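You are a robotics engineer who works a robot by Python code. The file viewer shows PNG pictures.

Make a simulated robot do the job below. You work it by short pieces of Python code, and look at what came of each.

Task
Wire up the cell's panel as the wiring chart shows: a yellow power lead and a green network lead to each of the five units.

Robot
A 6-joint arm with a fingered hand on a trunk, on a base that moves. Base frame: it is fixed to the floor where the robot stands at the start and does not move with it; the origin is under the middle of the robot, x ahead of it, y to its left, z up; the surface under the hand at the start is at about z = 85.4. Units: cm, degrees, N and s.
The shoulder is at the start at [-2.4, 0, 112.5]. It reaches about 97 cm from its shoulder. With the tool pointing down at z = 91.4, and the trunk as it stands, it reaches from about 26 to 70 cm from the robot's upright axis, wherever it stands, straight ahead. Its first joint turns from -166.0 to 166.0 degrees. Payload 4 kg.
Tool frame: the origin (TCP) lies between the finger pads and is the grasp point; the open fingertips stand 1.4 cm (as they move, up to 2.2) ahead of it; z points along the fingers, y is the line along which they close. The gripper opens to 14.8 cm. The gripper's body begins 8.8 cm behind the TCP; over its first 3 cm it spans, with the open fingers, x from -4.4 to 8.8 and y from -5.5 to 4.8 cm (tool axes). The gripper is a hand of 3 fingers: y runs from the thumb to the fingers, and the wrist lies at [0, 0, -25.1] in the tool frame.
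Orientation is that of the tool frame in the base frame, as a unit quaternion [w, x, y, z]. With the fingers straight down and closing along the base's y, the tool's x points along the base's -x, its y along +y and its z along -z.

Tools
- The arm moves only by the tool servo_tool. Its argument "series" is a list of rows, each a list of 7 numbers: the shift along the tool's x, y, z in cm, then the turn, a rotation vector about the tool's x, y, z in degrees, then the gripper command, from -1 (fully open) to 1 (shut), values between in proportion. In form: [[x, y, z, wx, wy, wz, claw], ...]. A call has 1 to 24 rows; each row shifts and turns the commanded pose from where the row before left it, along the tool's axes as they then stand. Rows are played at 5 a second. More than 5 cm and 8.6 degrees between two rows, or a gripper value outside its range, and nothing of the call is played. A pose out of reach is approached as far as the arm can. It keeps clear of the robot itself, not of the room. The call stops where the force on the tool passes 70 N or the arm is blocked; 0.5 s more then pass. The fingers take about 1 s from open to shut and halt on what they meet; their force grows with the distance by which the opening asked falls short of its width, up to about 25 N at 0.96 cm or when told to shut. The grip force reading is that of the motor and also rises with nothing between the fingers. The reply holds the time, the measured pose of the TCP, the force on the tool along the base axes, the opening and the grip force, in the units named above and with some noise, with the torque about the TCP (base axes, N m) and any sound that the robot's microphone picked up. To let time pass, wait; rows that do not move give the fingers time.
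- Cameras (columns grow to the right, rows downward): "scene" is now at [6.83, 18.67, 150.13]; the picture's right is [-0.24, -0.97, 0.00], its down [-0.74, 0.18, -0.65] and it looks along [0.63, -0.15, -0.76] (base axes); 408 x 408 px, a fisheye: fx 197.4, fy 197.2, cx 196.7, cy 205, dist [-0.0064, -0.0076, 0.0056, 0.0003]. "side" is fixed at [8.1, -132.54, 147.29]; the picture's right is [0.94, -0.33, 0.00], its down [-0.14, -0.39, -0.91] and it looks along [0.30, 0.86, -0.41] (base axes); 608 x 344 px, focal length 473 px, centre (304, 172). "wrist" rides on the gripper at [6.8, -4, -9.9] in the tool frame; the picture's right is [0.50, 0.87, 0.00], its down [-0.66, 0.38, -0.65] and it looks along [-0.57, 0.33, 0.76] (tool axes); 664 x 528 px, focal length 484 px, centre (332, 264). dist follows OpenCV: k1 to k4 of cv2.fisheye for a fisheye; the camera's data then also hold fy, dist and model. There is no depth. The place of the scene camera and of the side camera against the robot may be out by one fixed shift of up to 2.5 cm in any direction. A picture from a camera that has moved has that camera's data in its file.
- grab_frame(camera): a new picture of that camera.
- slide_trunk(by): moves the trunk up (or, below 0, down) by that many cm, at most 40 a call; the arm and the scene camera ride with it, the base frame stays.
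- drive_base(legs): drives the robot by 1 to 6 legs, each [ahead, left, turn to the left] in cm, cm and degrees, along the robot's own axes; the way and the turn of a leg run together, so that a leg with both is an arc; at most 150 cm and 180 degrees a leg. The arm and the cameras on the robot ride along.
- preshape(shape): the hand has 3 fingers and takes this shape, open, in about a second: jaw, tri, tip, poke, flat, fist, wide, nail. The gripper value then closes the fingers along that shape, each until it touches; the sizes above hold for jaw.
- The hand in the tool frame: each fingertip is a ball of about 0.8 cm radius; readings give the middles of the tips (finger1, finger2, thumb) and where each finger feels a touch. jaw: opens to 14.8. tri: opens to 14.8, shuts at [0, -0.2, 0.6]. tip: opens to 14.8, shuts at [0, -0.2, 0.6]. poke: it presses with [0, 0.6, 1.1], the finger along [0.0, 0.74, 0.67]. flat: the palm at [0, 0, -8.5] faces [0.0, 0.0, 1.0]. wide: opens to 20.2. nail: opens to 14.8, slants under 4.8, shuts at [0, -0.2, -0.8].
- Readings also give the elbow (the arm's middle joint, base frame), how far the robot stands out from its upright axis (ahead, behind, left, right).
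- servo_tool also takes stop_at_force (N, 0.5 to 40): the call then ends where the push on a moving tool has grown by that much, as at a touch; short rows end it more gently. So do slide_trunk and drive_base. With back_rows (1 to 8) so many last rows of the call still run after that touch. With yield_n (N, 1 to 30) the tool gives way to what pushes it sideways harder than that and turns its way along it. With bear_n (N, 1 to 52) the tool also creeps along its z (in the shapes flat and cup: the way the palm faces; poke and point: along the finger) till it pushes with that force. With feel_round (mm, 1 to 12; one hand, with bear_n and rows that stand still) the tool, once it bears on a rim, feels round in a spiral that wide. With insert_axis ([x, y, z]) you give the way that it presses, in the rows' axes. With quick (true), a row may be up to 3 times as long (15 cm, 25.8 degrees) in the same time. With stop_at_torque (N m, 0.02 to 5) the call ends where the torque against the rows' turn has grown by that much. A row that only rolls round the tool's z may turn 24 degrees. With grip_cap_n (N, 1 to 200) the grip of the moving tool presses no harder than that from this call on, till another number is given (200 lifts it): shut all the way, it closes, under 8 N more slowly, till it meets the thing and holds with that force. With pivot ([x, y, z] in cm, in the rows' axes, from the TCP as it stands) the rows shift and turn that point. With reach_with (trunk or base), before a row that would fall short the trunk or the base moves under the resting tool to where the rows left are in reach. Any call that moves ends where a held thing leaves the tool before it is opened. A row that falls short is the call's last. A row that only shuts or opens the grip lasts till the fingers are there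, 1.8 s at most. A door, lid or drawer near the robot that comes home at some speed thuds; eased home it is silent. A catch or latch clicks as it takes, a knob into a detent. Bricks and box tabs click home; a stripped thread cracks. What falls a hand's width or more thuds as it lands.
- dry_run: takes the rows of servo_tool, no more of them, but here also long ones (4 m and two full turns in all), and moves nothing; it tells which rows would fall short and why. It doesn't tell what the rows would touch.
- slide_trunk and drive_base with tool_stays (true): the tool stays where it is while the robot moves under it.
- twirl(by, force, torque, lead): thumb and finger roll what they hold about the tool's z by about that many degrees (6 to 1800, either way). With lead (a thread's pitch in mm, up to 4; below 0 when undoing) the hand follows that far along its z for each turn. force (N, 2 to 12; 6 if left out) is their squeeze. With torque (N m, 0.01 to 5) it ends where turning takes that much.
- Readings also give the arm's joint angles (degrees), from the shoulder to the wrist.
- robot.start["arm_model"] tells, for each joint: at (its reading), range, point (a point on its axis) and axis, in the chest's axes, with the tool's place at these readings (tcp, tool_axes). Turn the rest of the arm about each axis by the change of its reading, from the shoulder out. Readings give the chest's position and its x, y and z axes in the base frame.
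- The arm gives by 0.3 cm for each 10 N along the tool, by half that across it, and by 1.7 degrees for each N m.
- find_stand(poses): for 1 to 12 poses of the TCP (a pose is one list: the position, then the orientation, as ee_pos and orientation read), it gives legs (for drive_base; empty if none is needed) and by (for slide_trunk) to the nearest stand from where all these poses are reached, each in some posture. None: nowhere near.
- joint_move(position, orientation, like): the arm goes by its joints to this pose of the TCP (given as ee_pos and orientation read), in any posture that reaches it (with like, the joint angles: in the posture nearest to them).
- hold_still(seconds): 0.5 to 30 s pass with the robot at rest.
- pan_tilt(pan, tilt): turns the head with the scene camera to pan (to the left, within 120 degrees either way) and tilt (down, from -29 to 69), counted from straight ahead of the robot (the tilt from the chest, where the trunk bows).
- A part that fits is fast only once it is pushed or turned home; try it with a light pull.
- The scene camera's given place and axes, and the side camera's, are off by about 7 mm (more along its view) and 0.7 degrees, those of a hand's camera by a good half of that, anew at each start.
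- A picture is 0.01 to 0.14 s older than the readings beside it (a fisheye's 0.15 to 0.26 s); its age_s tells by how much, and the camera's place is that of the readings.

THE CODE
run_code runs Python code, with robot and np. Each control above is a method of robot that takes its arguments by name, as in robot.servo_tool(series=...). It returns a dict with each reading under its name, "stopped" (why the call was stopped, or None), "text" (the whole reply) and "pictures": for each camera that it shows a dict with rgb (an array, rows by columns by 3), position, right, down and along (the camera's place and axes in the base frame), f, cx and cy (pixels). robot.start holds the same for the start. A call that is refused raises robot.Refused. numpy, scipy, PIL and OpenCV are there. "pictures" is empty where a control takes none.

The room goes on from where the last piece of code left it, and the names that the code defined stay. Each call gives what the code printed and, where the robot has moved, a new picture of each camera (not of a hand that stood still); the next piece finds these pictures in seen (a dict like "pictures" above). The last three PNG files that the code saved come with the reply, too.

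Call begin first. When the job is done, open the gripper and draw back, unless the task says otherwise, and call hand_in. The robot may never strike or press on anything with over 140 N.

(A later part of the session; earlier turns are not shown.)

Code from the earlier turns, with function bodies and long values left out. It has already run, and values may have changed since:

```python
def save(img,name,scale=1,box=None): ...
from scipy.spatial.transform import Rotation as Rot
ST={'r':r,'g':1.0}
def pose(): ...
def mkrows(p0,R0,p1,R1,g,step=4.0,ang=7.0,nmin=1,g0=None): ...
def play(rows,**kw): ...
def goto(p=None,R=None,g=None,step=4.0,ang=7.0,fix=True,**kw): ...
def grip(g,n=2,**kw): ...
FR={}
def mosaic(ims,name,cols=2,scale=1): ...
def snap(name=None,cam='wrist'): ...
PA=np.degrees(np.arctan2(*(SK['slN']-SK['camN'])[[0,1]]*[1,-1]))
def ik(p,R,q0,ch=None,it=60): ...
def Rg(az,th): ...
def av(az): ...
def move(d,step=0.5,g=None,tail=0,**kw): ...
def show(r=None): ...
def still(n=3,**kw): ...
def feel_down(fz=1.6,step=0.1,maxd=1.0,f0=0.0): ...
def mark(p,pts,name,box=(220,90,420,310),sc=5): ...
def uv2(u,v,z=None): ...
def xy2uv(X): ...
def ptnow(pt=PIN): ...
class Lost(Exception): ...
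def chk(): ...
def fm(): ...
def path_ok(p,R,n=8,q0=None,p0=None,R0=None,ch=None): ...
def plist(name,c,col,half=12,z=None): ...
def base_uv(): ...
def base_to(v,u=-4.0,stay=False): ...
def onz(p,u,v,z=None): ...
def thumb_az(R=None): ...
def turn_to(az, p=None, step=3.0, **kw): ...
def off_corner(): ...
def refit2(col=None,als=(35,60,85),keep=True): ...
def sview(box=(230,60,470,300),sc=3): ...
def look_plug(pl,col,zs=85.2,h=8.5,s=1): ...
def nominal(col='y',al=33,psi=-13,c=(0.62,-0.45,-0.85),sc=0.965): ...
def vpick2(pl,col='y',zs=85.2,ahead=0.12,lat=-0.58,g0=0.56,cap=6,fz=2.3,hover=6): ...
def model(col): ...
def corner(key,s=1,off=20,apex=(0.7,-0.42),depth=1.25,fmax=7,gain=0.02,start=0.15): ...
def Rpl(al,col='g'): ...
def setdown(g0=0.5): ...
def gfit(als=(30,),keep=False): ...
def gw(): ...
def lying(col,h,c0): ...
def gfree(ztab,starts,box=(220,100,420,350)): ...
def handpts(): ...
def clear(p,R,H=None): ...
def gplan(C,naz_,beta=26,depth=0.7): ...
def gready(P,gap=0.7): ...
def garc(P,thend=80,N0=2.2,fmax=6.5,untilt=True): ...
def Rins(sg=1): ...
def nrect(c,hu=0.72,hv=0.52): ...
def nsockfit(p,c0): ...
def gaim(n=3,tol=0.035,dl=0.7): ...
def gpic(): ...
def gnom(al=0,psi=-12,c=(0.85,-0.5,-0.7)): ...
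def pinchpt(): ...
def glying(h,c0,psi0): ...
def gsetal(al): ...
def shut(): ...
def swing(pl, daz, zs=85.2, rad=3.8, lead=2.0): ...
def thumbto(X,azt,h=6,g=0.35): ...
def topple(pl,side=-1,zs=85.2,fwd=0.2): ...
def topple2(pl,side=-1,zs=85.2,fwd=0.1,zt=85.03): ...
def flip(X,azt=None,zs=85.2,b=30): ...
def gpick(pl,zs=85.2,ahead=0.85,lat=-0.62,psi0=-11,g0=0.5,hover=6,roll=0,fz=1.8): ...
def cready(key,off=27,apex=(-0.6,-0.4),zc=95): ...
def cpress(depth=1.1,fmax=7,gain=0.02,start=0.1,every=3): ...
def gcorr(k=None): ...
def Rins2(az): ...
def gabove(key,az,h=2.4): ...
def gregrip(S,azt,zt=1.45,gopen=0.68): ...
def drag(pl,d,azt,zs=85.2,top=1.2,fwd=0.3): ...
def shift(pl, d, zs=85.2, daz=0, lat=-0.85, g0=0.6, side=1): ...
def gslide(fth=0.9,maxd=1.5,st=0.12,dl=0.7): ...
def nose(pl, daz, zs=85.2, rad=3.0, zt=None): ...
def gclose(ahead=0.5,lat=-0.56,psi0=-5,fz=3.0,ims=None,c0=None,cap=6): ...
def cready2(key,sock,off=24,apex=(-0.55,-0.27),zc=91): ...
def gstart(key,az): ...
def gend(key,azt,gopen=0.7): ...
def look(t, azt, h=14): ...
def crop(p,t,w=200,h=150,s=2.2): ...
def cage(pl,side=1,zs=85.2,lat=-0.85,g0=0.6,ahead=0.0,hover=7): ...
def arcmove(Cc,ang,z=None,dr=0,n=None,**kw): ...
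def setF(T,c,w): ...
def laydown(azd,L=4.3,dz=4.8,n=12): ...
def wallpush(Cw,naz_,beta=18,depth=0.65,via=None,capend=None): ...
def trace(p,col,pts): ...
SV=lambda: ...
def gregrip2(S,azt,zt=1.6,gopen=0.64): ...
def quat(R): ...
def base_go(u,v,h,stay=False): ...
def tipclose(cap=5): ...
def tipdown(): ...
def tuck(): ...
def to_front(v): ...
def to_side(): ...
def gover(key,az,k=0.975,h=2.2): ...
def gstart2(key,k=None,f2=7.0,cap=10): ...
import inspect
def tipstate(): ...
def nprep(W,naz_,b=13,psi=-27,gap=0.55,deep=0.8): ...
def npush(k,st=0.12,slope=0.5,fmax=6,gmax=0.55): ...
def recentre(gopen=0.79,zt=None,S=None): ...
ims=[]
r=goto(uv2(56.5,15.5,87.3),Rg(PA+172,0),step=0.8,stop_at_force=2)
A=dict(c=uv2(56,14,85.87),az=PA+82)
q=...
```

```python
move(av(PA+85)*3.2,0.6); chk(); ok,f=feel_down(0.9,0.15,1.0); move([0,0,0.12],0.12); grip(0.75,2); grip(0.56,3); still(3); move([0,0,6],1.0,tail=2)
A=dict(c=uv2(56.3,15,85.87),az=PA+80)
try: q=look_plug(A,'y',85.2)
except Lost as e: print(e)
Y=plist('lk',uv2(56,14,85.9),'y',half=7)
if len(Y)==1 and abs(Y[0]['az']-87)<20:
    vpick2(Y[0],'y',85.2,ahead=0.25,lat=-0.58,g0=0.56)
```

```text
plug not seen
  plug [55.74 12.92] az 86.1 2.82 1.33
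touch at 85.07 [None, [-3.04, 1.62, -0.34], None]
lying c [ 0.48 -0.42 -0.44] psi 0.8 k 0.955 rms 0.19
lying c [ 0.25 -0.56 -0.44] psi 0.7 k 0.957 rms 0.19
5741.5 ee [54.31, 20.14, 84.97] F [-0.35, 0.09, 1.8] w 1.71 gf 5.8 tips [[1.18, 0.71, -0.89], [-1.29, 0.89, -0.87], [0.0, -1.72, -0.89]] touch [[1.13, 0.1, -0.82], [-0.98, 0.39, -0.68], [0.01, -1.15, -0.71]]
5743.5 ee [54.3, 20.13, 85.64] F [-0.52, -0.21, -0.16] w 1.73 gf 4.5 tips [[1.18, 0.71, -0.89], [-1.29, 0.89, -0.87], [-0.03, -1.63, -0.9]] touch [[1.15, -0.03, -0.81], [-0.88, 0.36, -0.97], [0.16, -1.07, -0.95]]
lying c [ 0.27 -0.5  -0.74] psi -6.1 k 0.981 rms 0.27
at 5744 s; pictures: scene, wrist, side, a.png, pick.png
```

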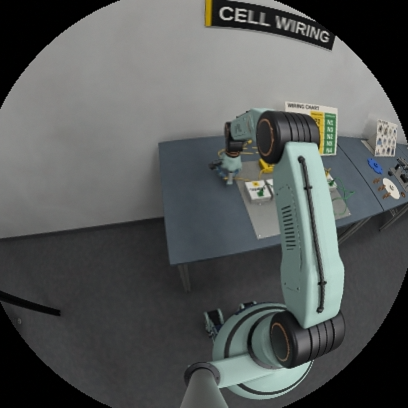

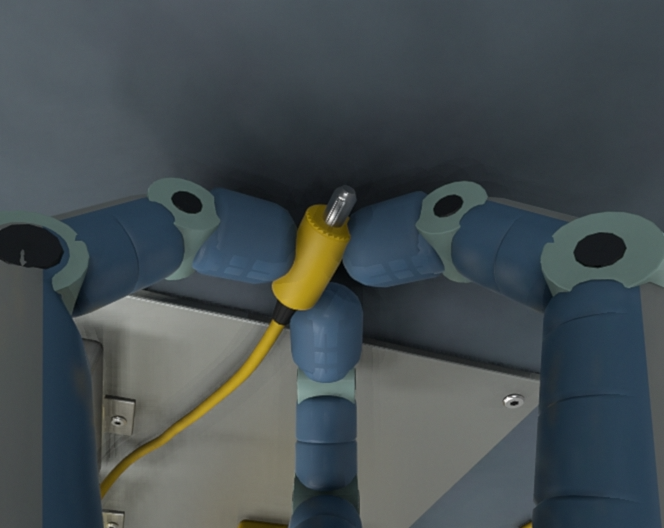

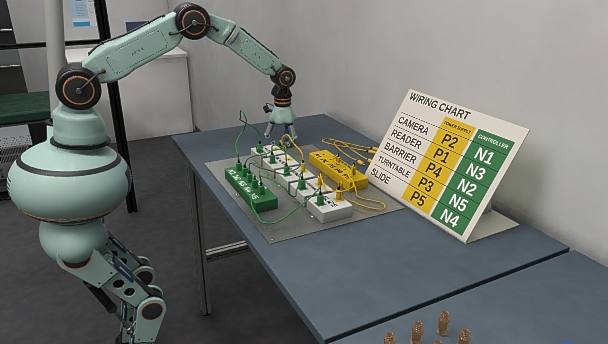

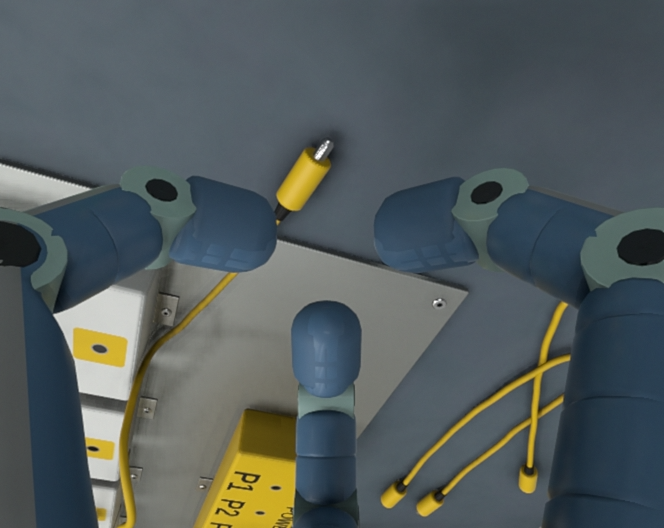

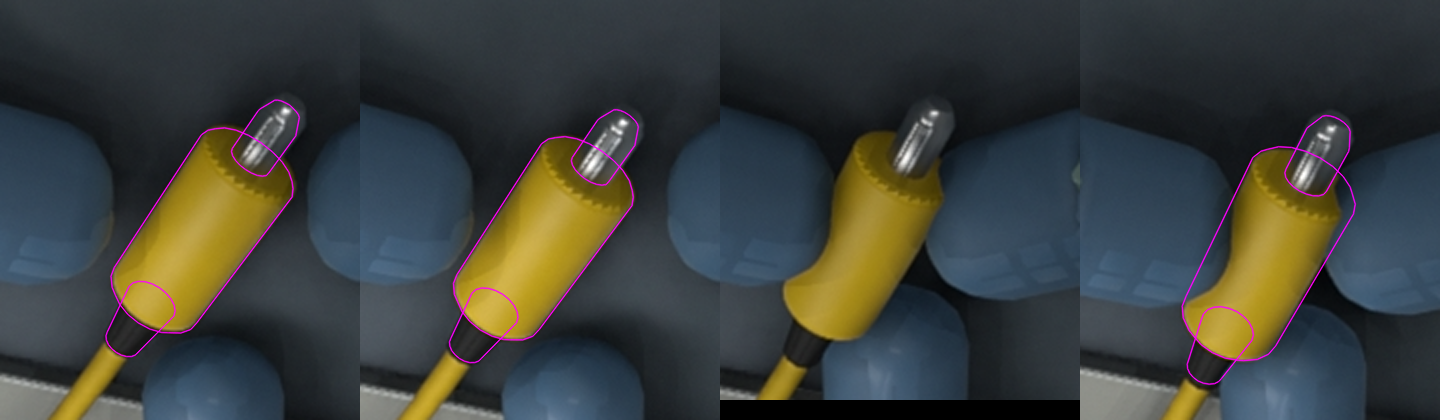

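```python
move([0,0,6.5],1.0); chk()
base_to(6,stay=True); chk()
goto(uv2(51.5,7.8,91.5),Rg(PA+155,0),step=0.8); chk(); still(2)
save(sview((210,90,350,190),5),'b.png')
```

```text
base None [-4.24  6.27] 7.8 [54.43, 20.41, 92.07]
at 5751 s; pictures: scene, wrist, side, b.png
```

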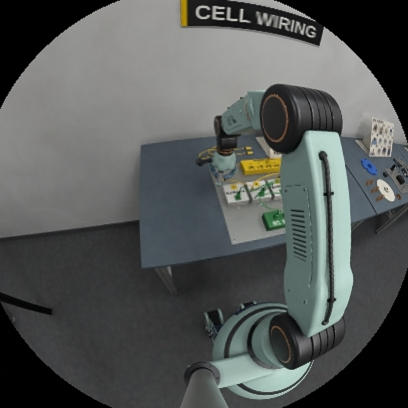

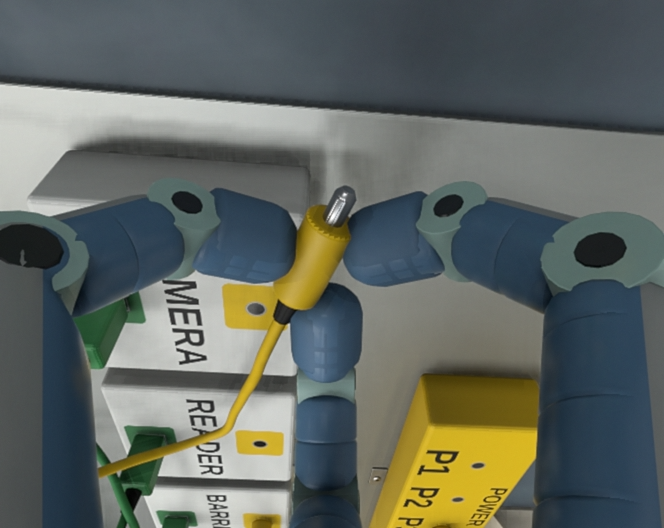

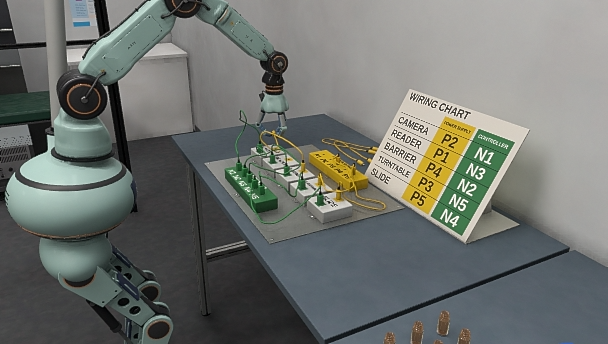

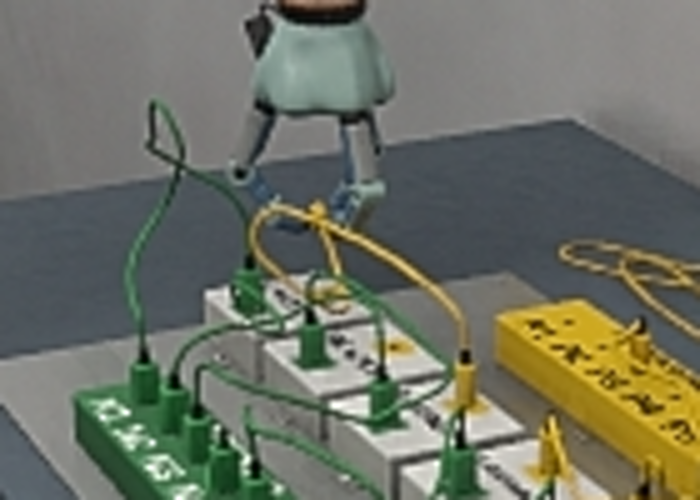

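```python
ims=corner('LR',s=1,off=20,apex=(0.8,-0.42),depth=1.1)
off_corner(); nominal(psi=-12,al=38); ims.append(refit2(als=(35,))); show(); mosaic(ims,'a.png',3); print(tipstate())
```

```text
0.02:[0.  0.1 0.2] 0.11:[-0.1 -0.   0. ] -0.11:[-0.  -0.1  0.1] -0.29:[ 0.2  0.  -2.7] -0.29:[-0.6  0.5 -3.7] -0.43:[-0.1  0.4 -4.7] -0.52:[ 0.3 -0.5 -3.5] -0.82:[ 0.5 -0.3 -0.8] -0.84:[ 0.7  0.1 -1.3] -1.03:[-0.  -0.2 -1. ] -1.16:[ 0.2  0.3 -0.6]
[-0.88 -0.42 -1.16]
5765.3 ee [50.1, 14.26, 87.6] F [0.32, 0.14, 0.62] w 1.79 gf 4.6 tips [[1.44, 0.61, -0.94], [-1.33, 0.68, -1.02], [0.01, -1.62, -1.02]] touch [[1.2, 0.0, -0.91], [-0.64, 0.32, -1.26], [0.29, -1.01, -1.0]]
alpha 23 psi -14 rms 0.21 k 0.944 T [ 2.4  -0.9  -0.25] c [ 0.52 -0.43 -1.07] gcen [ 0.03 -0.09]
5767.9 ee [50.39, 14.76, 92.25] F [-0.29, -0.08, -0.09] w 1.55 gf 4.2 tips [[1.32, 0.71, -0.88], [-1.31, 0.61, -0.97], [-0.03, -1.61, -0.83]] touch [[1.12, 0.06, -0.87], [-0.84, 0.34, -1.18], [0.14, -1.05, -1.05]]
(np.float64(2.6841944787961993), np.float64(1.4450605523645021), np.float64(0.07643869372842159))
at 5768 s; pictures: scene, wrist, side, a.png
```

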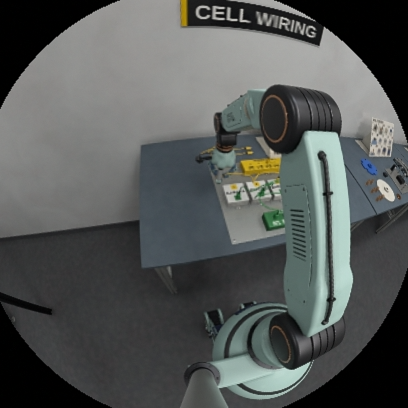

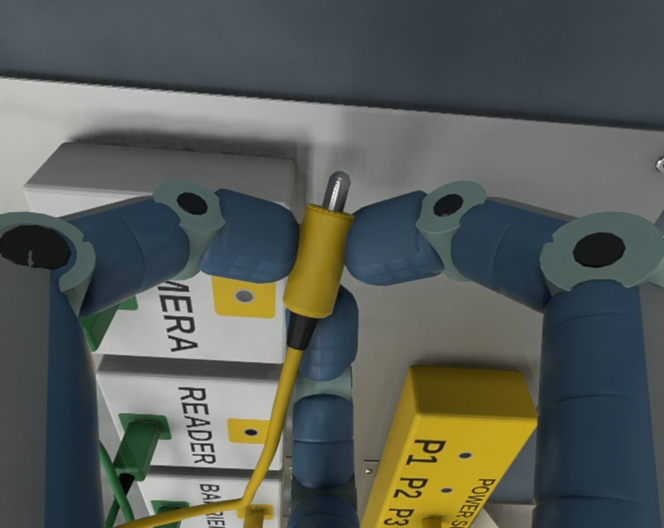

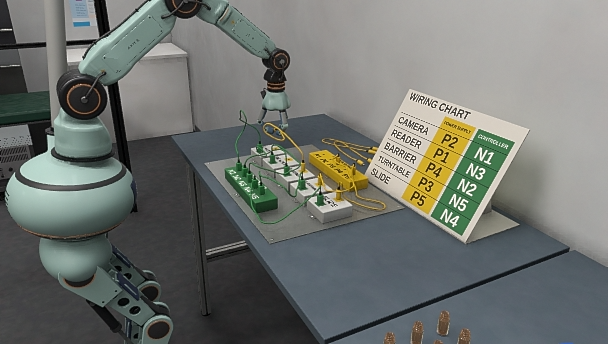

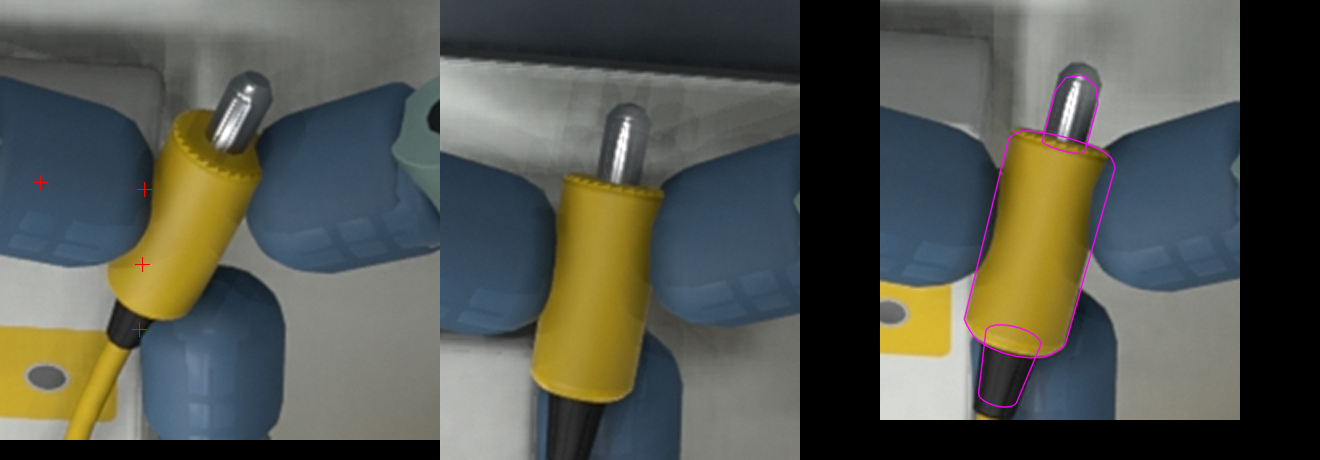

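```python
m=model('y'); print({k:(v if np.size(v)<5 else np.shape(v)) for k,v in m.items()})
```

```text
{'body': (80, 3), 'rel': (40, 3), 'tip': (80, 3), 'L': 2.225}
at 5768 s; pictures: none, as the robot has not moved
```

```python
im0=nominal(psi=-13,al=29,c=(0.48,-0.42,-1.0)); print(ST['T']); ST['T']=ST['T']+0.1*ST['F']['R'][:,2]
grip(0.87,3,grip_cap_n=6); show(); chk(); im1=mark(snap(),[],None,(240,140,420,350),2)
W=uv2(50.8,4.6,88.76); nz=PA+180; n=av(nz)
R=Rot.from_rotvec(np.cross([0,0,1.],n)*np.radians(28)).as_matrix()@Rg(nz-25+90,0); P=W-n*3+[0,0,0.8]
print(clear(P+n*2,R), path_ok(P,R,n=14))
turn_to(nz-25+90,P+[0,0,3.5],step=1.5); chk(); im2=mark(snap(),[],None,(240,140,420,350),2)
mosaic([im0,im1,im2],'a.png',3); show(); save(sview((210,90,350,190),5),'b.png')
```

```text
[ 2.31 -0.84  0.04]
5768.7 ee [50.4, 14.75, 92.24] F [0.02, -0.17, -0.17] w 1.55 gf 3.6 tips [[1.32, 0.71, -0.88], [-1.31, 0.61, -0.97], [-0.03, -1.61, -0.83]] touch [[1.09, 0.13, -0.79], [-0.86, 0.29, -1.14], [0.21, -0.99, -0.83]]
(np.float64(0.23334893539856716), 'cam2') (np.float64(-0.9979299838555056), array([  2.38,  32.31,   0.  , 108.42,  18.09,   4.  , -84.77]), np.float64(32.628195454923116))
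5771.8 ee [52.77, 11.68, 93.0] F [0.5, -0.7, 0.1] w 1.48 gf 4.6 tips [[1.15, 0.7, -0.95], [-1.21, 0.72, -0.86], [-0.02, -1.63, -0.87]] touch [[0.91, 0.24, -0.84], [-0.72, 0.27, -1.11], [0.21, -0.97, -0.93]]
at 5772 s; pictures: scene, wrist, side, a.png, b.png
```

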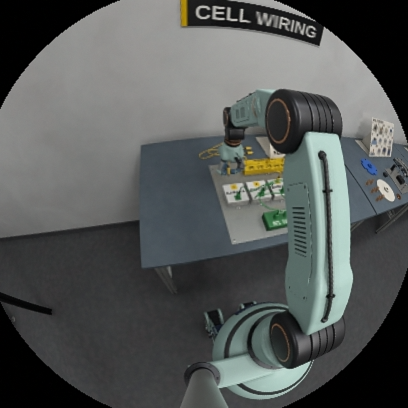

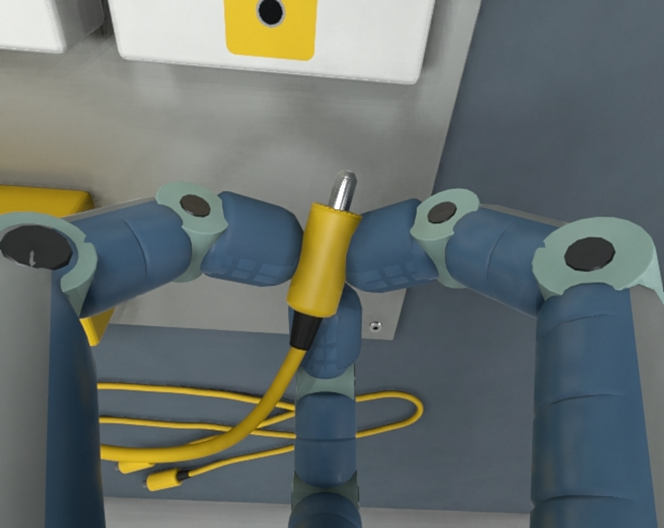

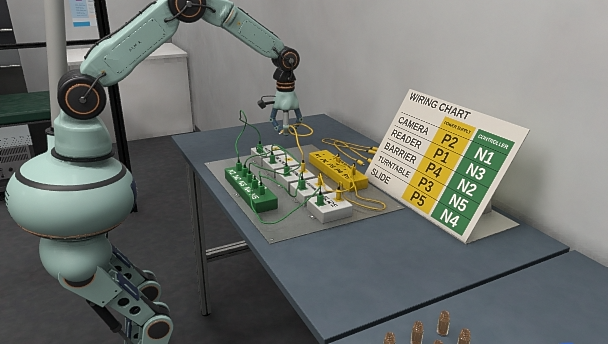

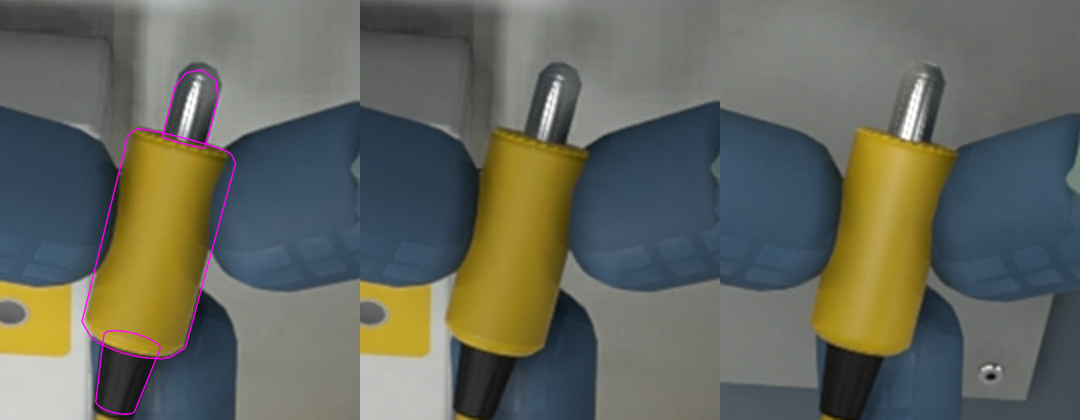

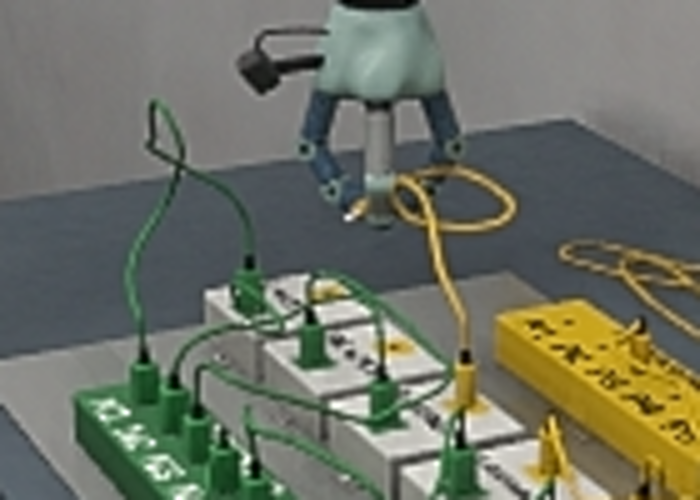

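```python
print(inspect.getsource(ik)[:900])
def ok_at(v,P,R,azv,u=-4.0):
    # margin of the path from an upright hand over P to (P,R), were the base at v
    d=uv2(u,v)-uv2(*base_uv()[:2]); d[2]=0
    Rv=Rg(azv,0); m,q,j=path_ok(P-d+[0,0,3],Rv,n=14)
    return m,path_ok(P-d,R,n=10,q0=q,p0=P-d+[0,0,3],R0=Rv)
nz=PA+168; n=av(nz); W=uv2(50.8,5.0,88.76)
R=Rot.from_rotvec(np.cross([0,0,1.],n)*np.radians(27)).as_matrix()@Rg(nz-22+90,0); P=W-n*2.2+[0,0,0.8]
for v in(-20,-12,6,20,28): print(v,ok_at(v,P,R,nz+68))
print(clear(P+n*1.2+[0,0,0.2],R), xy2uv(P+n*1.2+R@[6.8,-4,-10.2]),(P+R@[6.8,-4,-10.2])[2])
```

```text
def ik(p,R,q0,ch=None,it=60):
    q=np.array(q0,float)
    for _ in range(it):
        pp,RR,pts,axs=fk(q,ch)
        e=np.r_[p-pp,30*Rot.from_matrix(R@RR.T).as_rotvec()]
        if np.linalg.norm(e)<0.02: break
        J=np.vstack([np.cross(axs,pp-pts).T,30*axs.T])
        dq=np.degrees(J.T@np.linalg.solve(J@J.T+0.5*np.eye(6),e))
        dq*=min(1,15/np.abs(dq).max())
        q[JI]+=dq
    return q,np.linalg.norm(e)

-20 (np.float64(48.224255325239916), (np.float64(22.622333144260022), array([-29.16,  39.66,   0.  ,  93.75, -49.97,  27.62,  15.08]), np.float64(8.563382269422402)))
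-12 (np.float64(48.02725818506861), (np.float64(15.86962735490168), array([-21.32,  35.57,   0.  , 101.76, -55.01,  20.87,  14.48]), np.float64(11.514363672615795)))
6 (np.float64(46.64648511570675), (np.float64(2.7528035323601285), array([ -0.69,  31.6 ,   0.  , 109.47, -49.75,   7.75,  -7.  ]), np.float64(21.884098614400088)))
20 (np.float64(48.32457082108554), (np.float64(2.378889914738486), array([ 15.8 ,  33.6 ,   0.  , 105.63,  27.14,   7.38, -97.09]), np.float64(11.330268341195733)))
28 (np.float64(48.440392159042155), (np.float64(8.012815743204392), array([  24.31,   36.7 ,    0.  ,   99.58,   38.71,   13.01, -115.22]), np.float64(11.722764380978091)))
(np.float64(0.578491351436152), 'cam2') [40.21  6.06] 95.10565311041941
at 5772 s; pictures: none, as the robot has not moved
```

```python
base_to(-12,stay=True); chk()
def npush2(k,st=0.13,fmax=6,gmax=0.6,endphi=None):
    # follow the arc of a pin that sticks on the wall
    n=ST['n']; f=fm()-ST['f0']; S=ST['np']; out=[]
    for j in range(k):
        d=pose()[0]-ST['P0']
        if S['sc'] is None and -f@n>0.9: S['sc']=d@n-0.12
        dz=0
        if S['sc'] is not None:
            sphi=np.clip((S['off']-(d@n-S['sc']))/S['L'],-0.5,0.8); S['phi']=np.degrees(np.arcsin(sphi))
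            if endphi is not None and S['phi']<endphi: break
            dz=st*max(0,np.tan(np.arcsin(sphi)))+np.clip(f[2]*0.04,-0.05,0.08)
        move(n*st+[0,0,dz],0.3,tail=3); f=fm()-ST['f0']; d=pose()[0]-ST['P0']; ts=tipstate(); t=ST['r'].get('touch')
        print('s %.2f z %.2f fn %.1f fz %.1f | d %.2f r2 %.2f gc %.2f gf %.1f phi %.0f'%(d@n,d[2],f@n,f[2],*ts,ST['r']['gripper_force'],S['phi']),t and [x is not None for x in t])
        if -f@n>fmax or ts[2]>gmax or not t or (S['sc'] is None and d@n>1.3): break
    return mark(snap(),[],None,(240,140,420,350),2)
def nstart(W,nz,b,psi,**kw):
    nprep(W,nz,b=b,psi=psi,**kw); R=pose()[1]; t=ST['r']['touch']; G=(np.array(t[0])+np.array(t[2]))/2; v=R@(ST['T']-G)
    ST['np']=dict(sc=None,off=v@ST['n'],L=np.linalg.norm(v),phi=np.degrees(np.arcsin(v@ST['n']/np.linalg.norm(v)))); print(ST['np'])
    return mark(snap(),[],None,(240,140,420,350),2)
ims=[nstart(W,nz,27,-20,gap=0.6)]; ims.append(npush2(9)); mosaic(ims,'a.png',2)
```

```text
base None [ -3.84 -11.82] 7.4 [52.85, 11.81, 92.96]
h 0.84 pin below top 0.40
f0 [ 0.3   0.03 -0.06]
{'sc': None, 'off': np.float64(1.2444953759970063), 'L': np.float64(2.180281848400062), 'phi': np.float64(34.80572689878969)}
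s 0.01 z -0.04 fn 0.8 fz 0.2 | d 2.37 r2 1.28 gc 0.05 gf 3.9 phi 35 [True, True, True]
s 0.09 z 0.01 fn 0.3 fz -0.5 | d 2.37 r2 1.28 gc 0.05 gf 3.8 phi 35 [True, True, True]
s 0.27 z 0.00 fn 0.3 fz -0.0 | d 2.37 r2 1.28 gc 0.05 gf 3.9 phi 35 [True, True, True]
s 0.50 z -0.04 fn 0.1 fz -0.0 | d 2.37 r2 1.28 gc 0.05 gf 4.3 phi 35 [True, True, True]
s 0.43 z -0.06 fn 0.3 fz -0.2 | d 2.37 r2 1.28 gc 0.05 gf 4.3 phi 35 [True, True, True]
s 0.74 z 0.07 fn 0.0 fz -0.3 | d 2.37 r2 1.28 gc 0.05 gf 4.1 phi 35 [True, True, True]
s 0.84 z 0.04 fn -0.1 fz -0.4 | d 2.28 r2 1.16 gc 0.07 gf 4.2 phi 35 [True, True, True]
s 0.97 z 0.02 fn -0.7 fz -0.3 | d 2.28 r2 1.16 gc 0.07 gf 4.0 phi 35 [True, True, True]
s 1.22 z 0.12 fn -1.0 fz 0.0 | d 2.44 r2 1.14 gc 0.16 gf 2.8 phi 35 [True, False, True]
at 5790 s; pictures: scene, wrist, side, a.png
```

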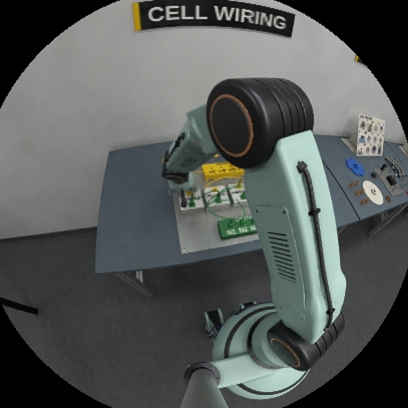

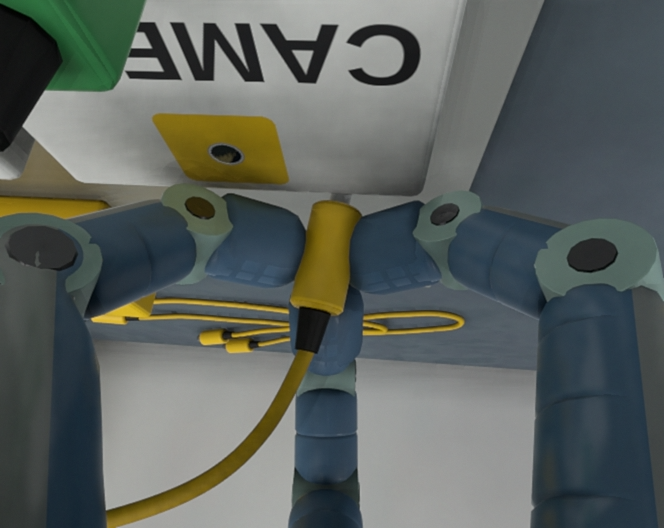

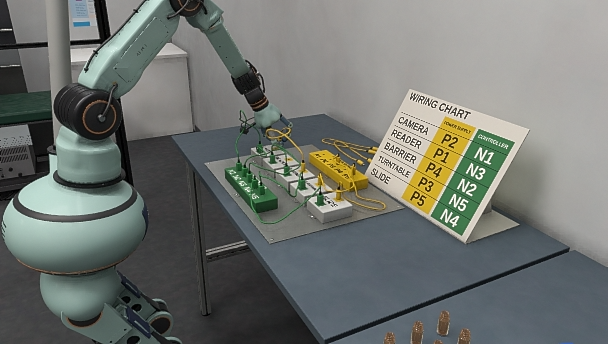

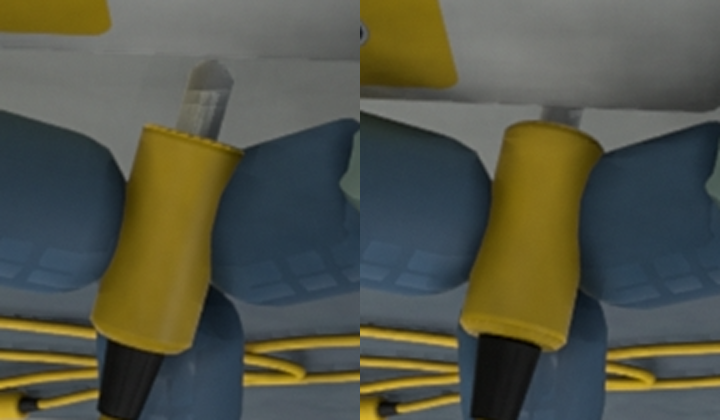

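```python
src=inspect.getsource(npush2).replace("dz=st*max(0,np.tan(np.arcsin(sphi)))+np.clip(f[2]*0.04,-0.05,0.08)","dz=0.7*st*max(0,np.tan(np.arcsin(sphi)))+np.clip((f[2]-0.3)*0.03,-0.04,0.04)").replace("-f@n>0.9: S['sc']=d@n-0.12","-f@n>0.65 and d@n>0.4: S['sc']=d@n-0.2")
exec(src,globals())
ST['np']['sc']=0.8
ims=[npush2(5)]; ims.append(npush2(3)) if ST['r'].get('touch') and tipstate()[2]<0.5 else None; mosaic(ims,'a.png',2)
```

```text
s 1.24 z 0.02 fn -0.8 fz 0.1 | d 2.44 r2 1.04 gc 0.24 gf 3.4 phi 22 [True, False, True]
s 1.48 z 0.22 fn 0.0 fz -0.4 | d 2.36 r2 1.04 gc 0.21 gf 2.4 phi 22 [True, False, True]
s 1.49 z 0.11 fn -1.5 fz 0.1 | d 2.26 r2 1.04 gc 0.17 gf 3.5 phi 15 [True, False, True]
s 1.63 z 0.16 fn -1.7 fz 1.3 | d 2.44 r2 1.09 gc 0.18 gf 3.0 phi 15 [True, False, True]
s 1.84 z 0.26 fn -1.9 fz 1.7 | d 2.39 r2 1.02 gc 0.21 gf 1.7 phi 11 [True, False, True]
s 2.02 z 0.31 fn -1.4 fz 2.6 | d 2.39 r2 1.12 gc 0.14 gf 2.7 phi 5 [True, False, True]
s 2.03 z 0.26 fn -1.5 fz 1.9 | d 2.39 r2 1.14 gc 0.12 gf 0.4 phi 1 [True, False, True]
s 2.20 z 0.26 fn -1.1 fz 2.1 | d 2.32 r2 1.17 gc 0.08 gf 1.6 phi 0 [True, False, True]
at 5798 s; pictures: scene, wrist, side, a.png
```

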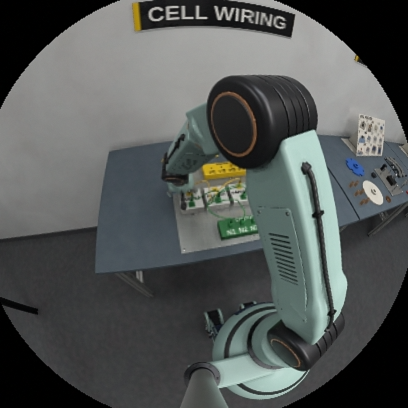

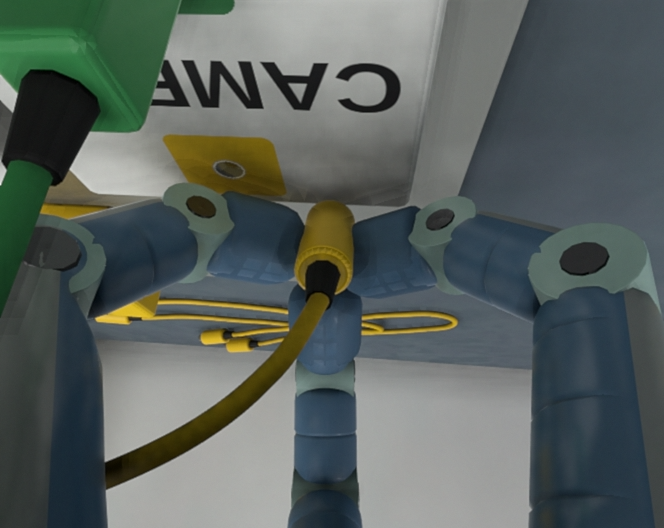

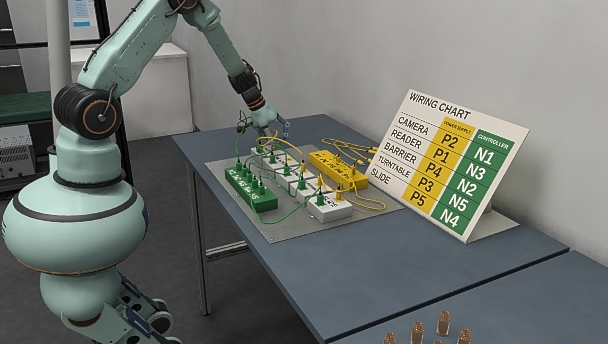

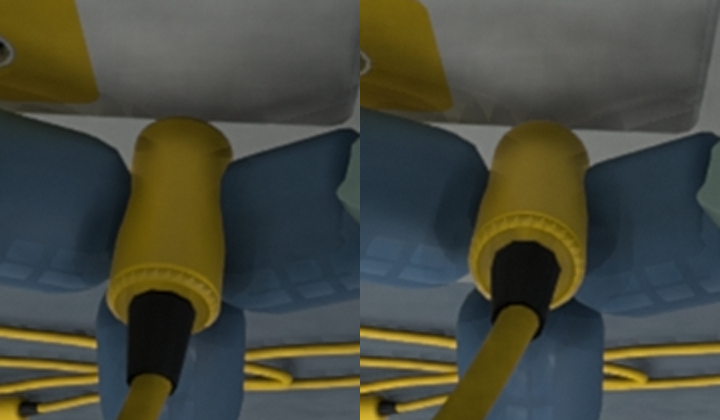

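```python
still(3); show(); F0=ST['F']; T0=ST['T']; im=refit2(als=(70,85)); save(im,'a.png'); save(sview((240,120,310,170),10),'b.png')
R=pose()[1]; print('tip world',xy2uv(ptnow(ST['T'])),ptnow(ST['T'])[2],'axis',R@ST['F']['R'][:,2])
```

```text
5798.8 ee [50.33, 11.66, 89.78] F [1.22, 0.14, 1.76] w 1.0 gf 1.0 tips [[0.85, 0.81, -0.95], [-1.03, 0.55, -1.0], [0.02, -1.36, -0.78]] touch [[0.62, 0.26, -0.25], None, [0.37, -0.83, -0.6]]
alpha 13 psi -37 rms 0.10 k 0.990 T [ 2.19 -1.49 -0.24] c [ 0.47 -0.21 -0.75] gcen [ 0.02 -0.12]
tip world [48.95  4.71] 88.8216880383779 axis [-0.74 -0.23 -0.63]
at 5799 s; pictures: scene, wrist, side, a.png, b.png
```

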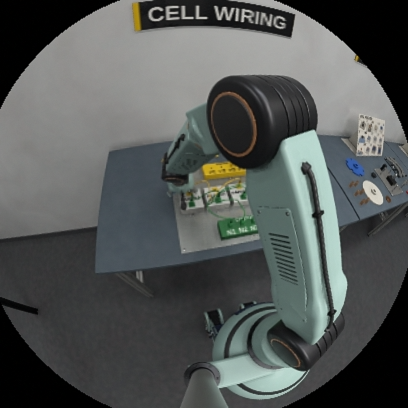

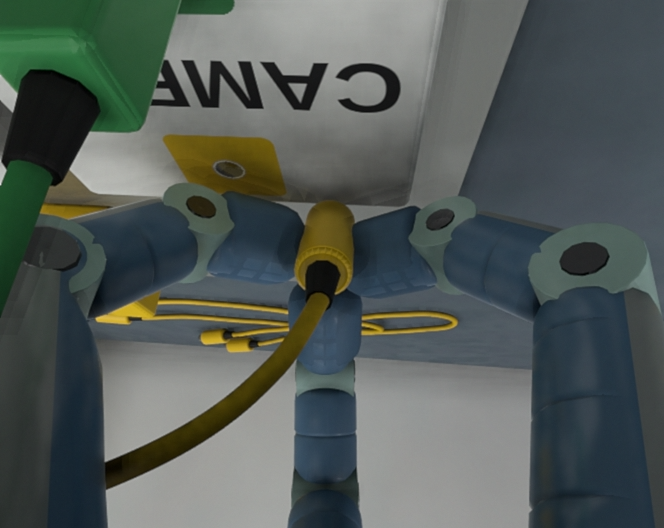

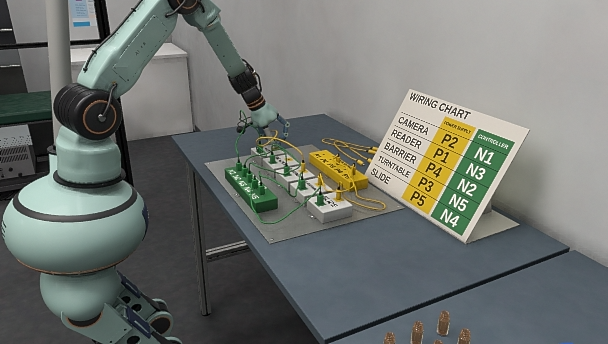

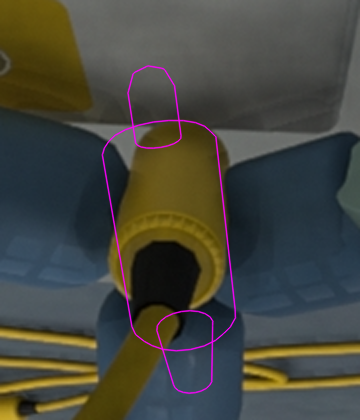

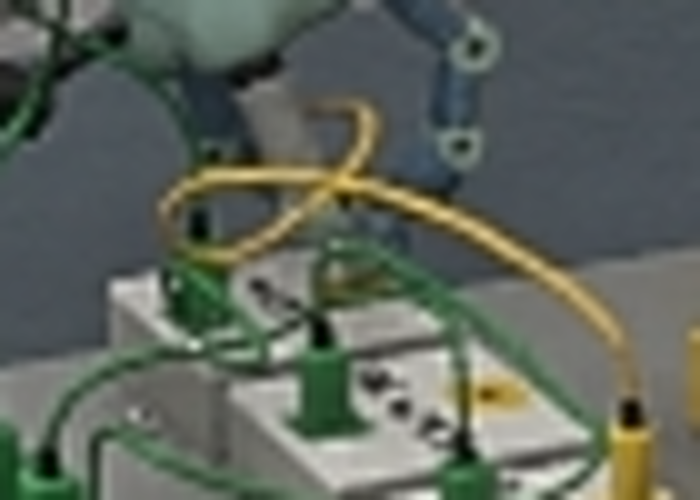

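```python
ims=[]
for j in range(5):
    move(-n*0.12,0.3,tail=3); f=fm()-ST['f0']; print(np.round(f,1),np.round(tipstate(),2),ST['r']['gripper_force'],ST['r'].get('touch'))
    if j in(1,4): ims.append(mark(snap(),[],None,(240,140,420,350),2))
    if not ST['r'].get('touch'): break
mosaic(ims,'a.png',2)
```

```text
[0.5 0.  1.1] [2.4  1.17 0.11] 1.2 [[0.68, 0.19, -0.28], None, [0.4, -0.94, -0.82]]
[ 0.1 -0.3  2.1] [2.4  1.17 0.11] 0.9 [[0.75, 0.2, -0.5], None, [0.42, -0.91, -0.84]]
[-0.   0.2  1.1] [2.4  1.17 0.11] 0.9 [[0.85, 0.19, -0.56], None, [0.34, -0.86, -0.8]]
[-0.2  0.2  0.4] [2.22 1.17 0.05] 0.6 [[0.88, 0.23, -0.77], None, [0.37, -0.93, -0.95]]
[-0.1  0.1  0.2] [2.25 1.17 0.07] 0.4 [[1.0, 0.28, -0.81], None, [0.55, -0.86, -0.86]]
at 5803 s; pictures: scene, wrist, side, a.png
```

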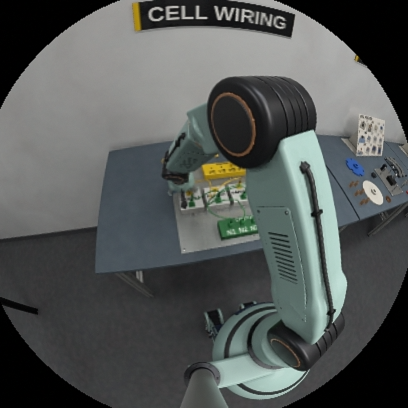

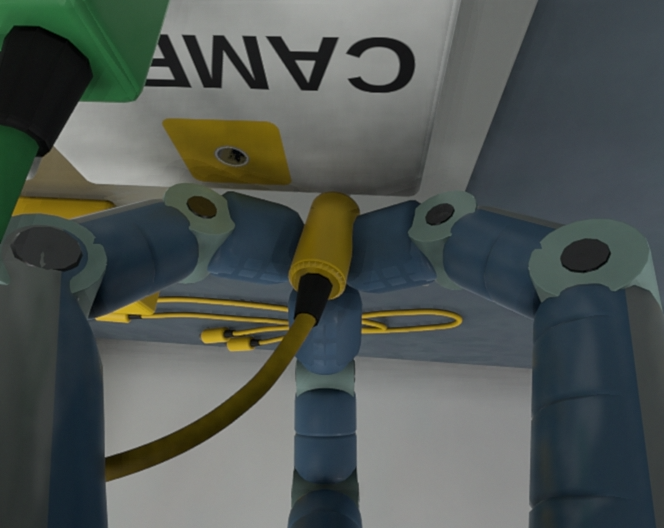

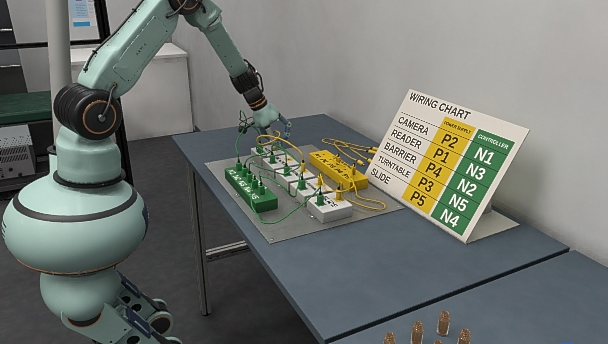

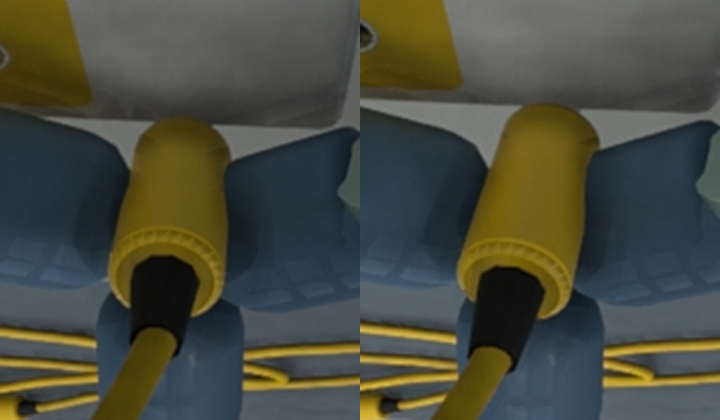

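```python
p=snap(); X=np.ravel(onz(p,(334,208),89.3)); print(xy2uv(X),xy2uv(ptnow(np.array([0.95,-0.45,-0.8]))),ptnow(np.array([0.95,-0.45,-0.8]))[2])
S=uv2(51.1,xy2uv(X)[1]-0.12,88.76); pt=np.array([0,0,-0.85]); p0,R0=pose(); A0=p0+R0@pt; print(xy2uv(A0),A0[2])
g=0.74; Rv=Rg(thumb_az(),0); rv=Rot.from_matrix(R0.T@Rv).as_rotvec(); rows=[[0,0,0,0,0,0,g]]; pp,Rp=p0,R0; A1=np.r_[S[:2],88.76+1.55]
for fa,fr in [(0.3,0.1),(0.6,0.22),(0.85,0.38),(1,0.55),(1,0.7),(1,0.85),(1,1)]:
    Ri=R0@Rot.from_rotvec(rv*fr).as_matrix(); Ai=A0+(A1-A0)*[fa,fa,fr]; pi=Ai-Ri@pt
    rows+=mkrows(pp,Rp,pi,Ri,g,step=4.9,ang=8.5); pp,Rp=pi,Ri
r=play(rows+[[0,0,0,0,0,0,g]]*2); show(); save(mark(snap(),[(S,(255,0,0))],None,(220,120,440,370),3),'a.png')
```

```text
[50.43  4.99] [50.79  4.87] 90.18279277133037
[51.7   4.78] 90.70587584657795
5806.7 ee [49.97, 11.56, 89.24] F [-0.07, 0.07, 0.23] w 1.9 gf 0.1 tips [[1.44, 0.93, -0.82], [-1.43, 0.88, -0.79], [0.03, -1.75, -0.72]] touch None
at 5807 s; pictures: scene, wrist, side, a.png
```

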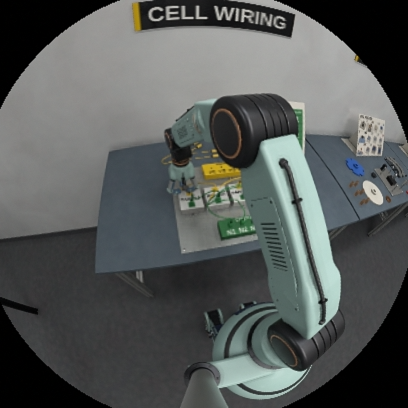

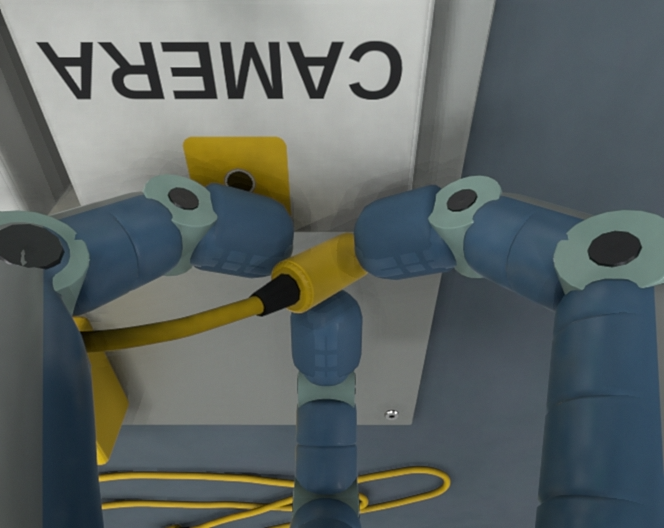

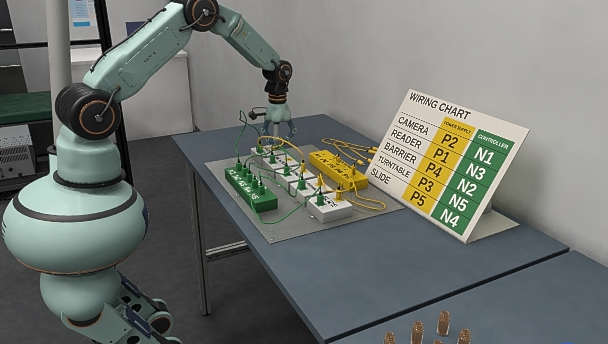

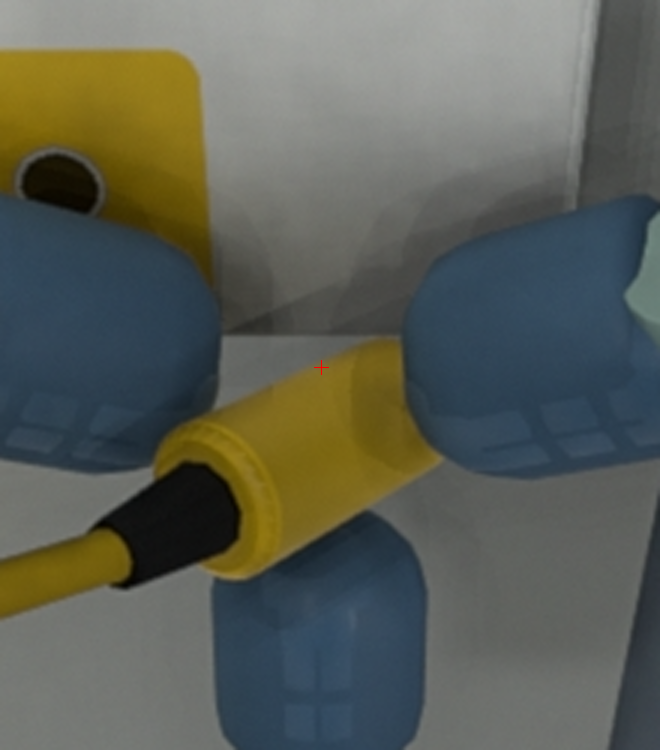

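```python
grip(0.42,3); ims=[mark(snap(),[],None,(160,100,480,400),1.3)]
move([0,0,2],0.4,tail=2,stop_at_force=2); ims.append(mark(snap(),[],None,(160,100,480,400),1.3))
grip(0.1,3); move([0,0,6],0.6,tail=2,stop_at_force=2); ims.append(mark(snap(),[],None,(160,0,480,300),1.3))
mosaic(ims,'a.png',3); save(sview((220,100,340,190),6),'b.png'); show()
```

```text
5814.2 ee [50.0, 11.52, 97.21] F [0.0, -0.03, 0.06] w 6.66 gf 0.2 tips [[3.58, 2.15, 0.29], [-3.54, 2.06, 0.3], [0.01, -4.08, 0.32]] touch None
at 5814 s; pictures: scene, wrist, side, a.png, b.png
```

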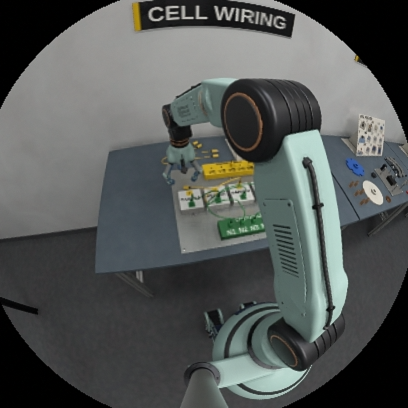

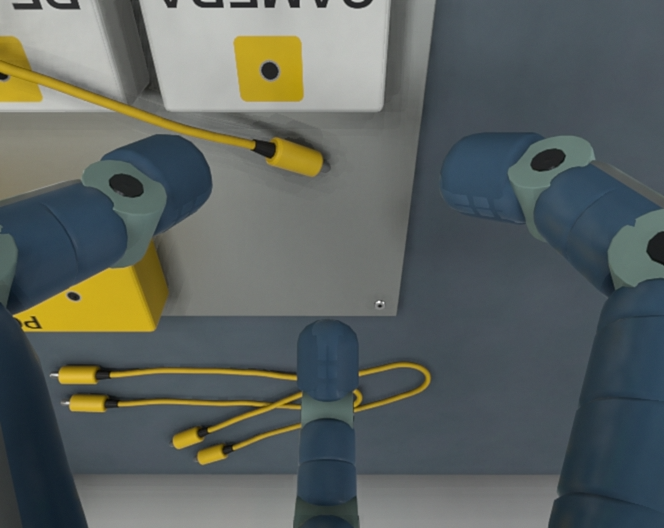

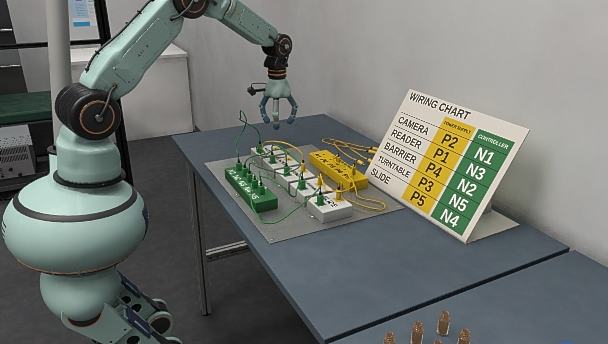

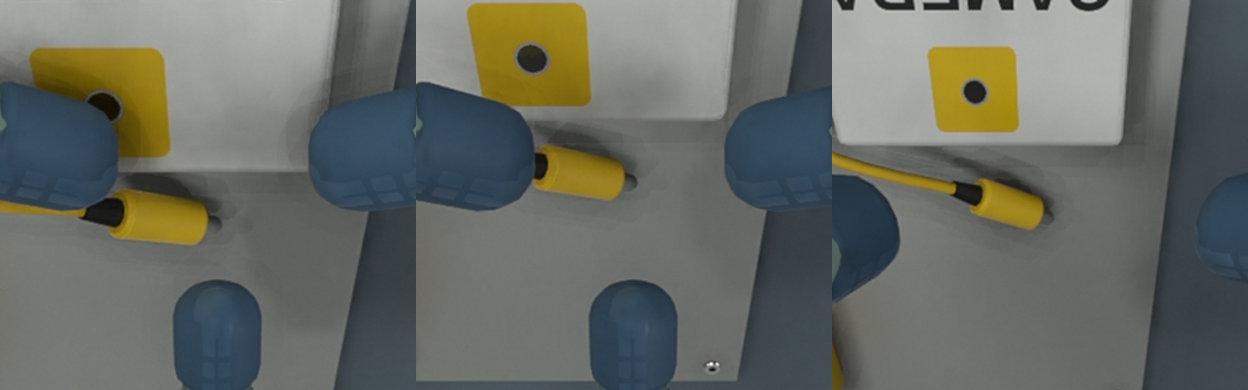

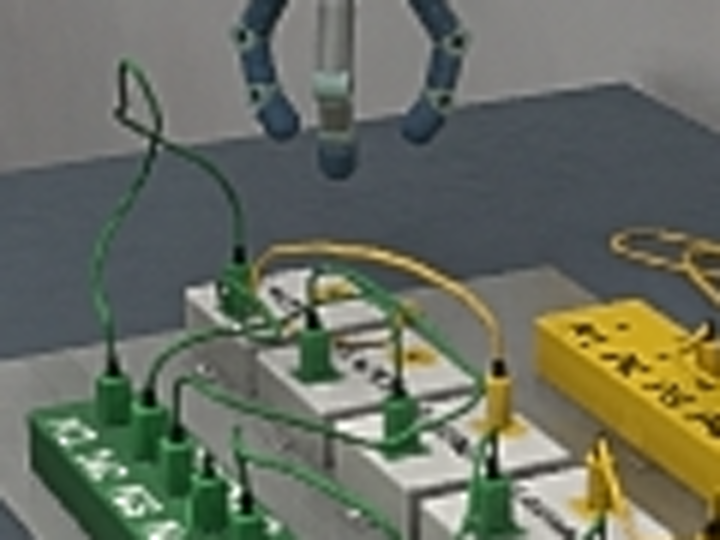

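```python
pa=look(uv2(52,-1,88),PA+262,13); FR['c1']=pa; pb=look(uv2(52,-1,88),PA+165,13); FR['c2']=pb
save(pa['rgb'],'a.png'); save(pb['rgb'],'b.png')
```

```text
at 5820 s; pictures: scene, wrist, side, a.png, b.png
```

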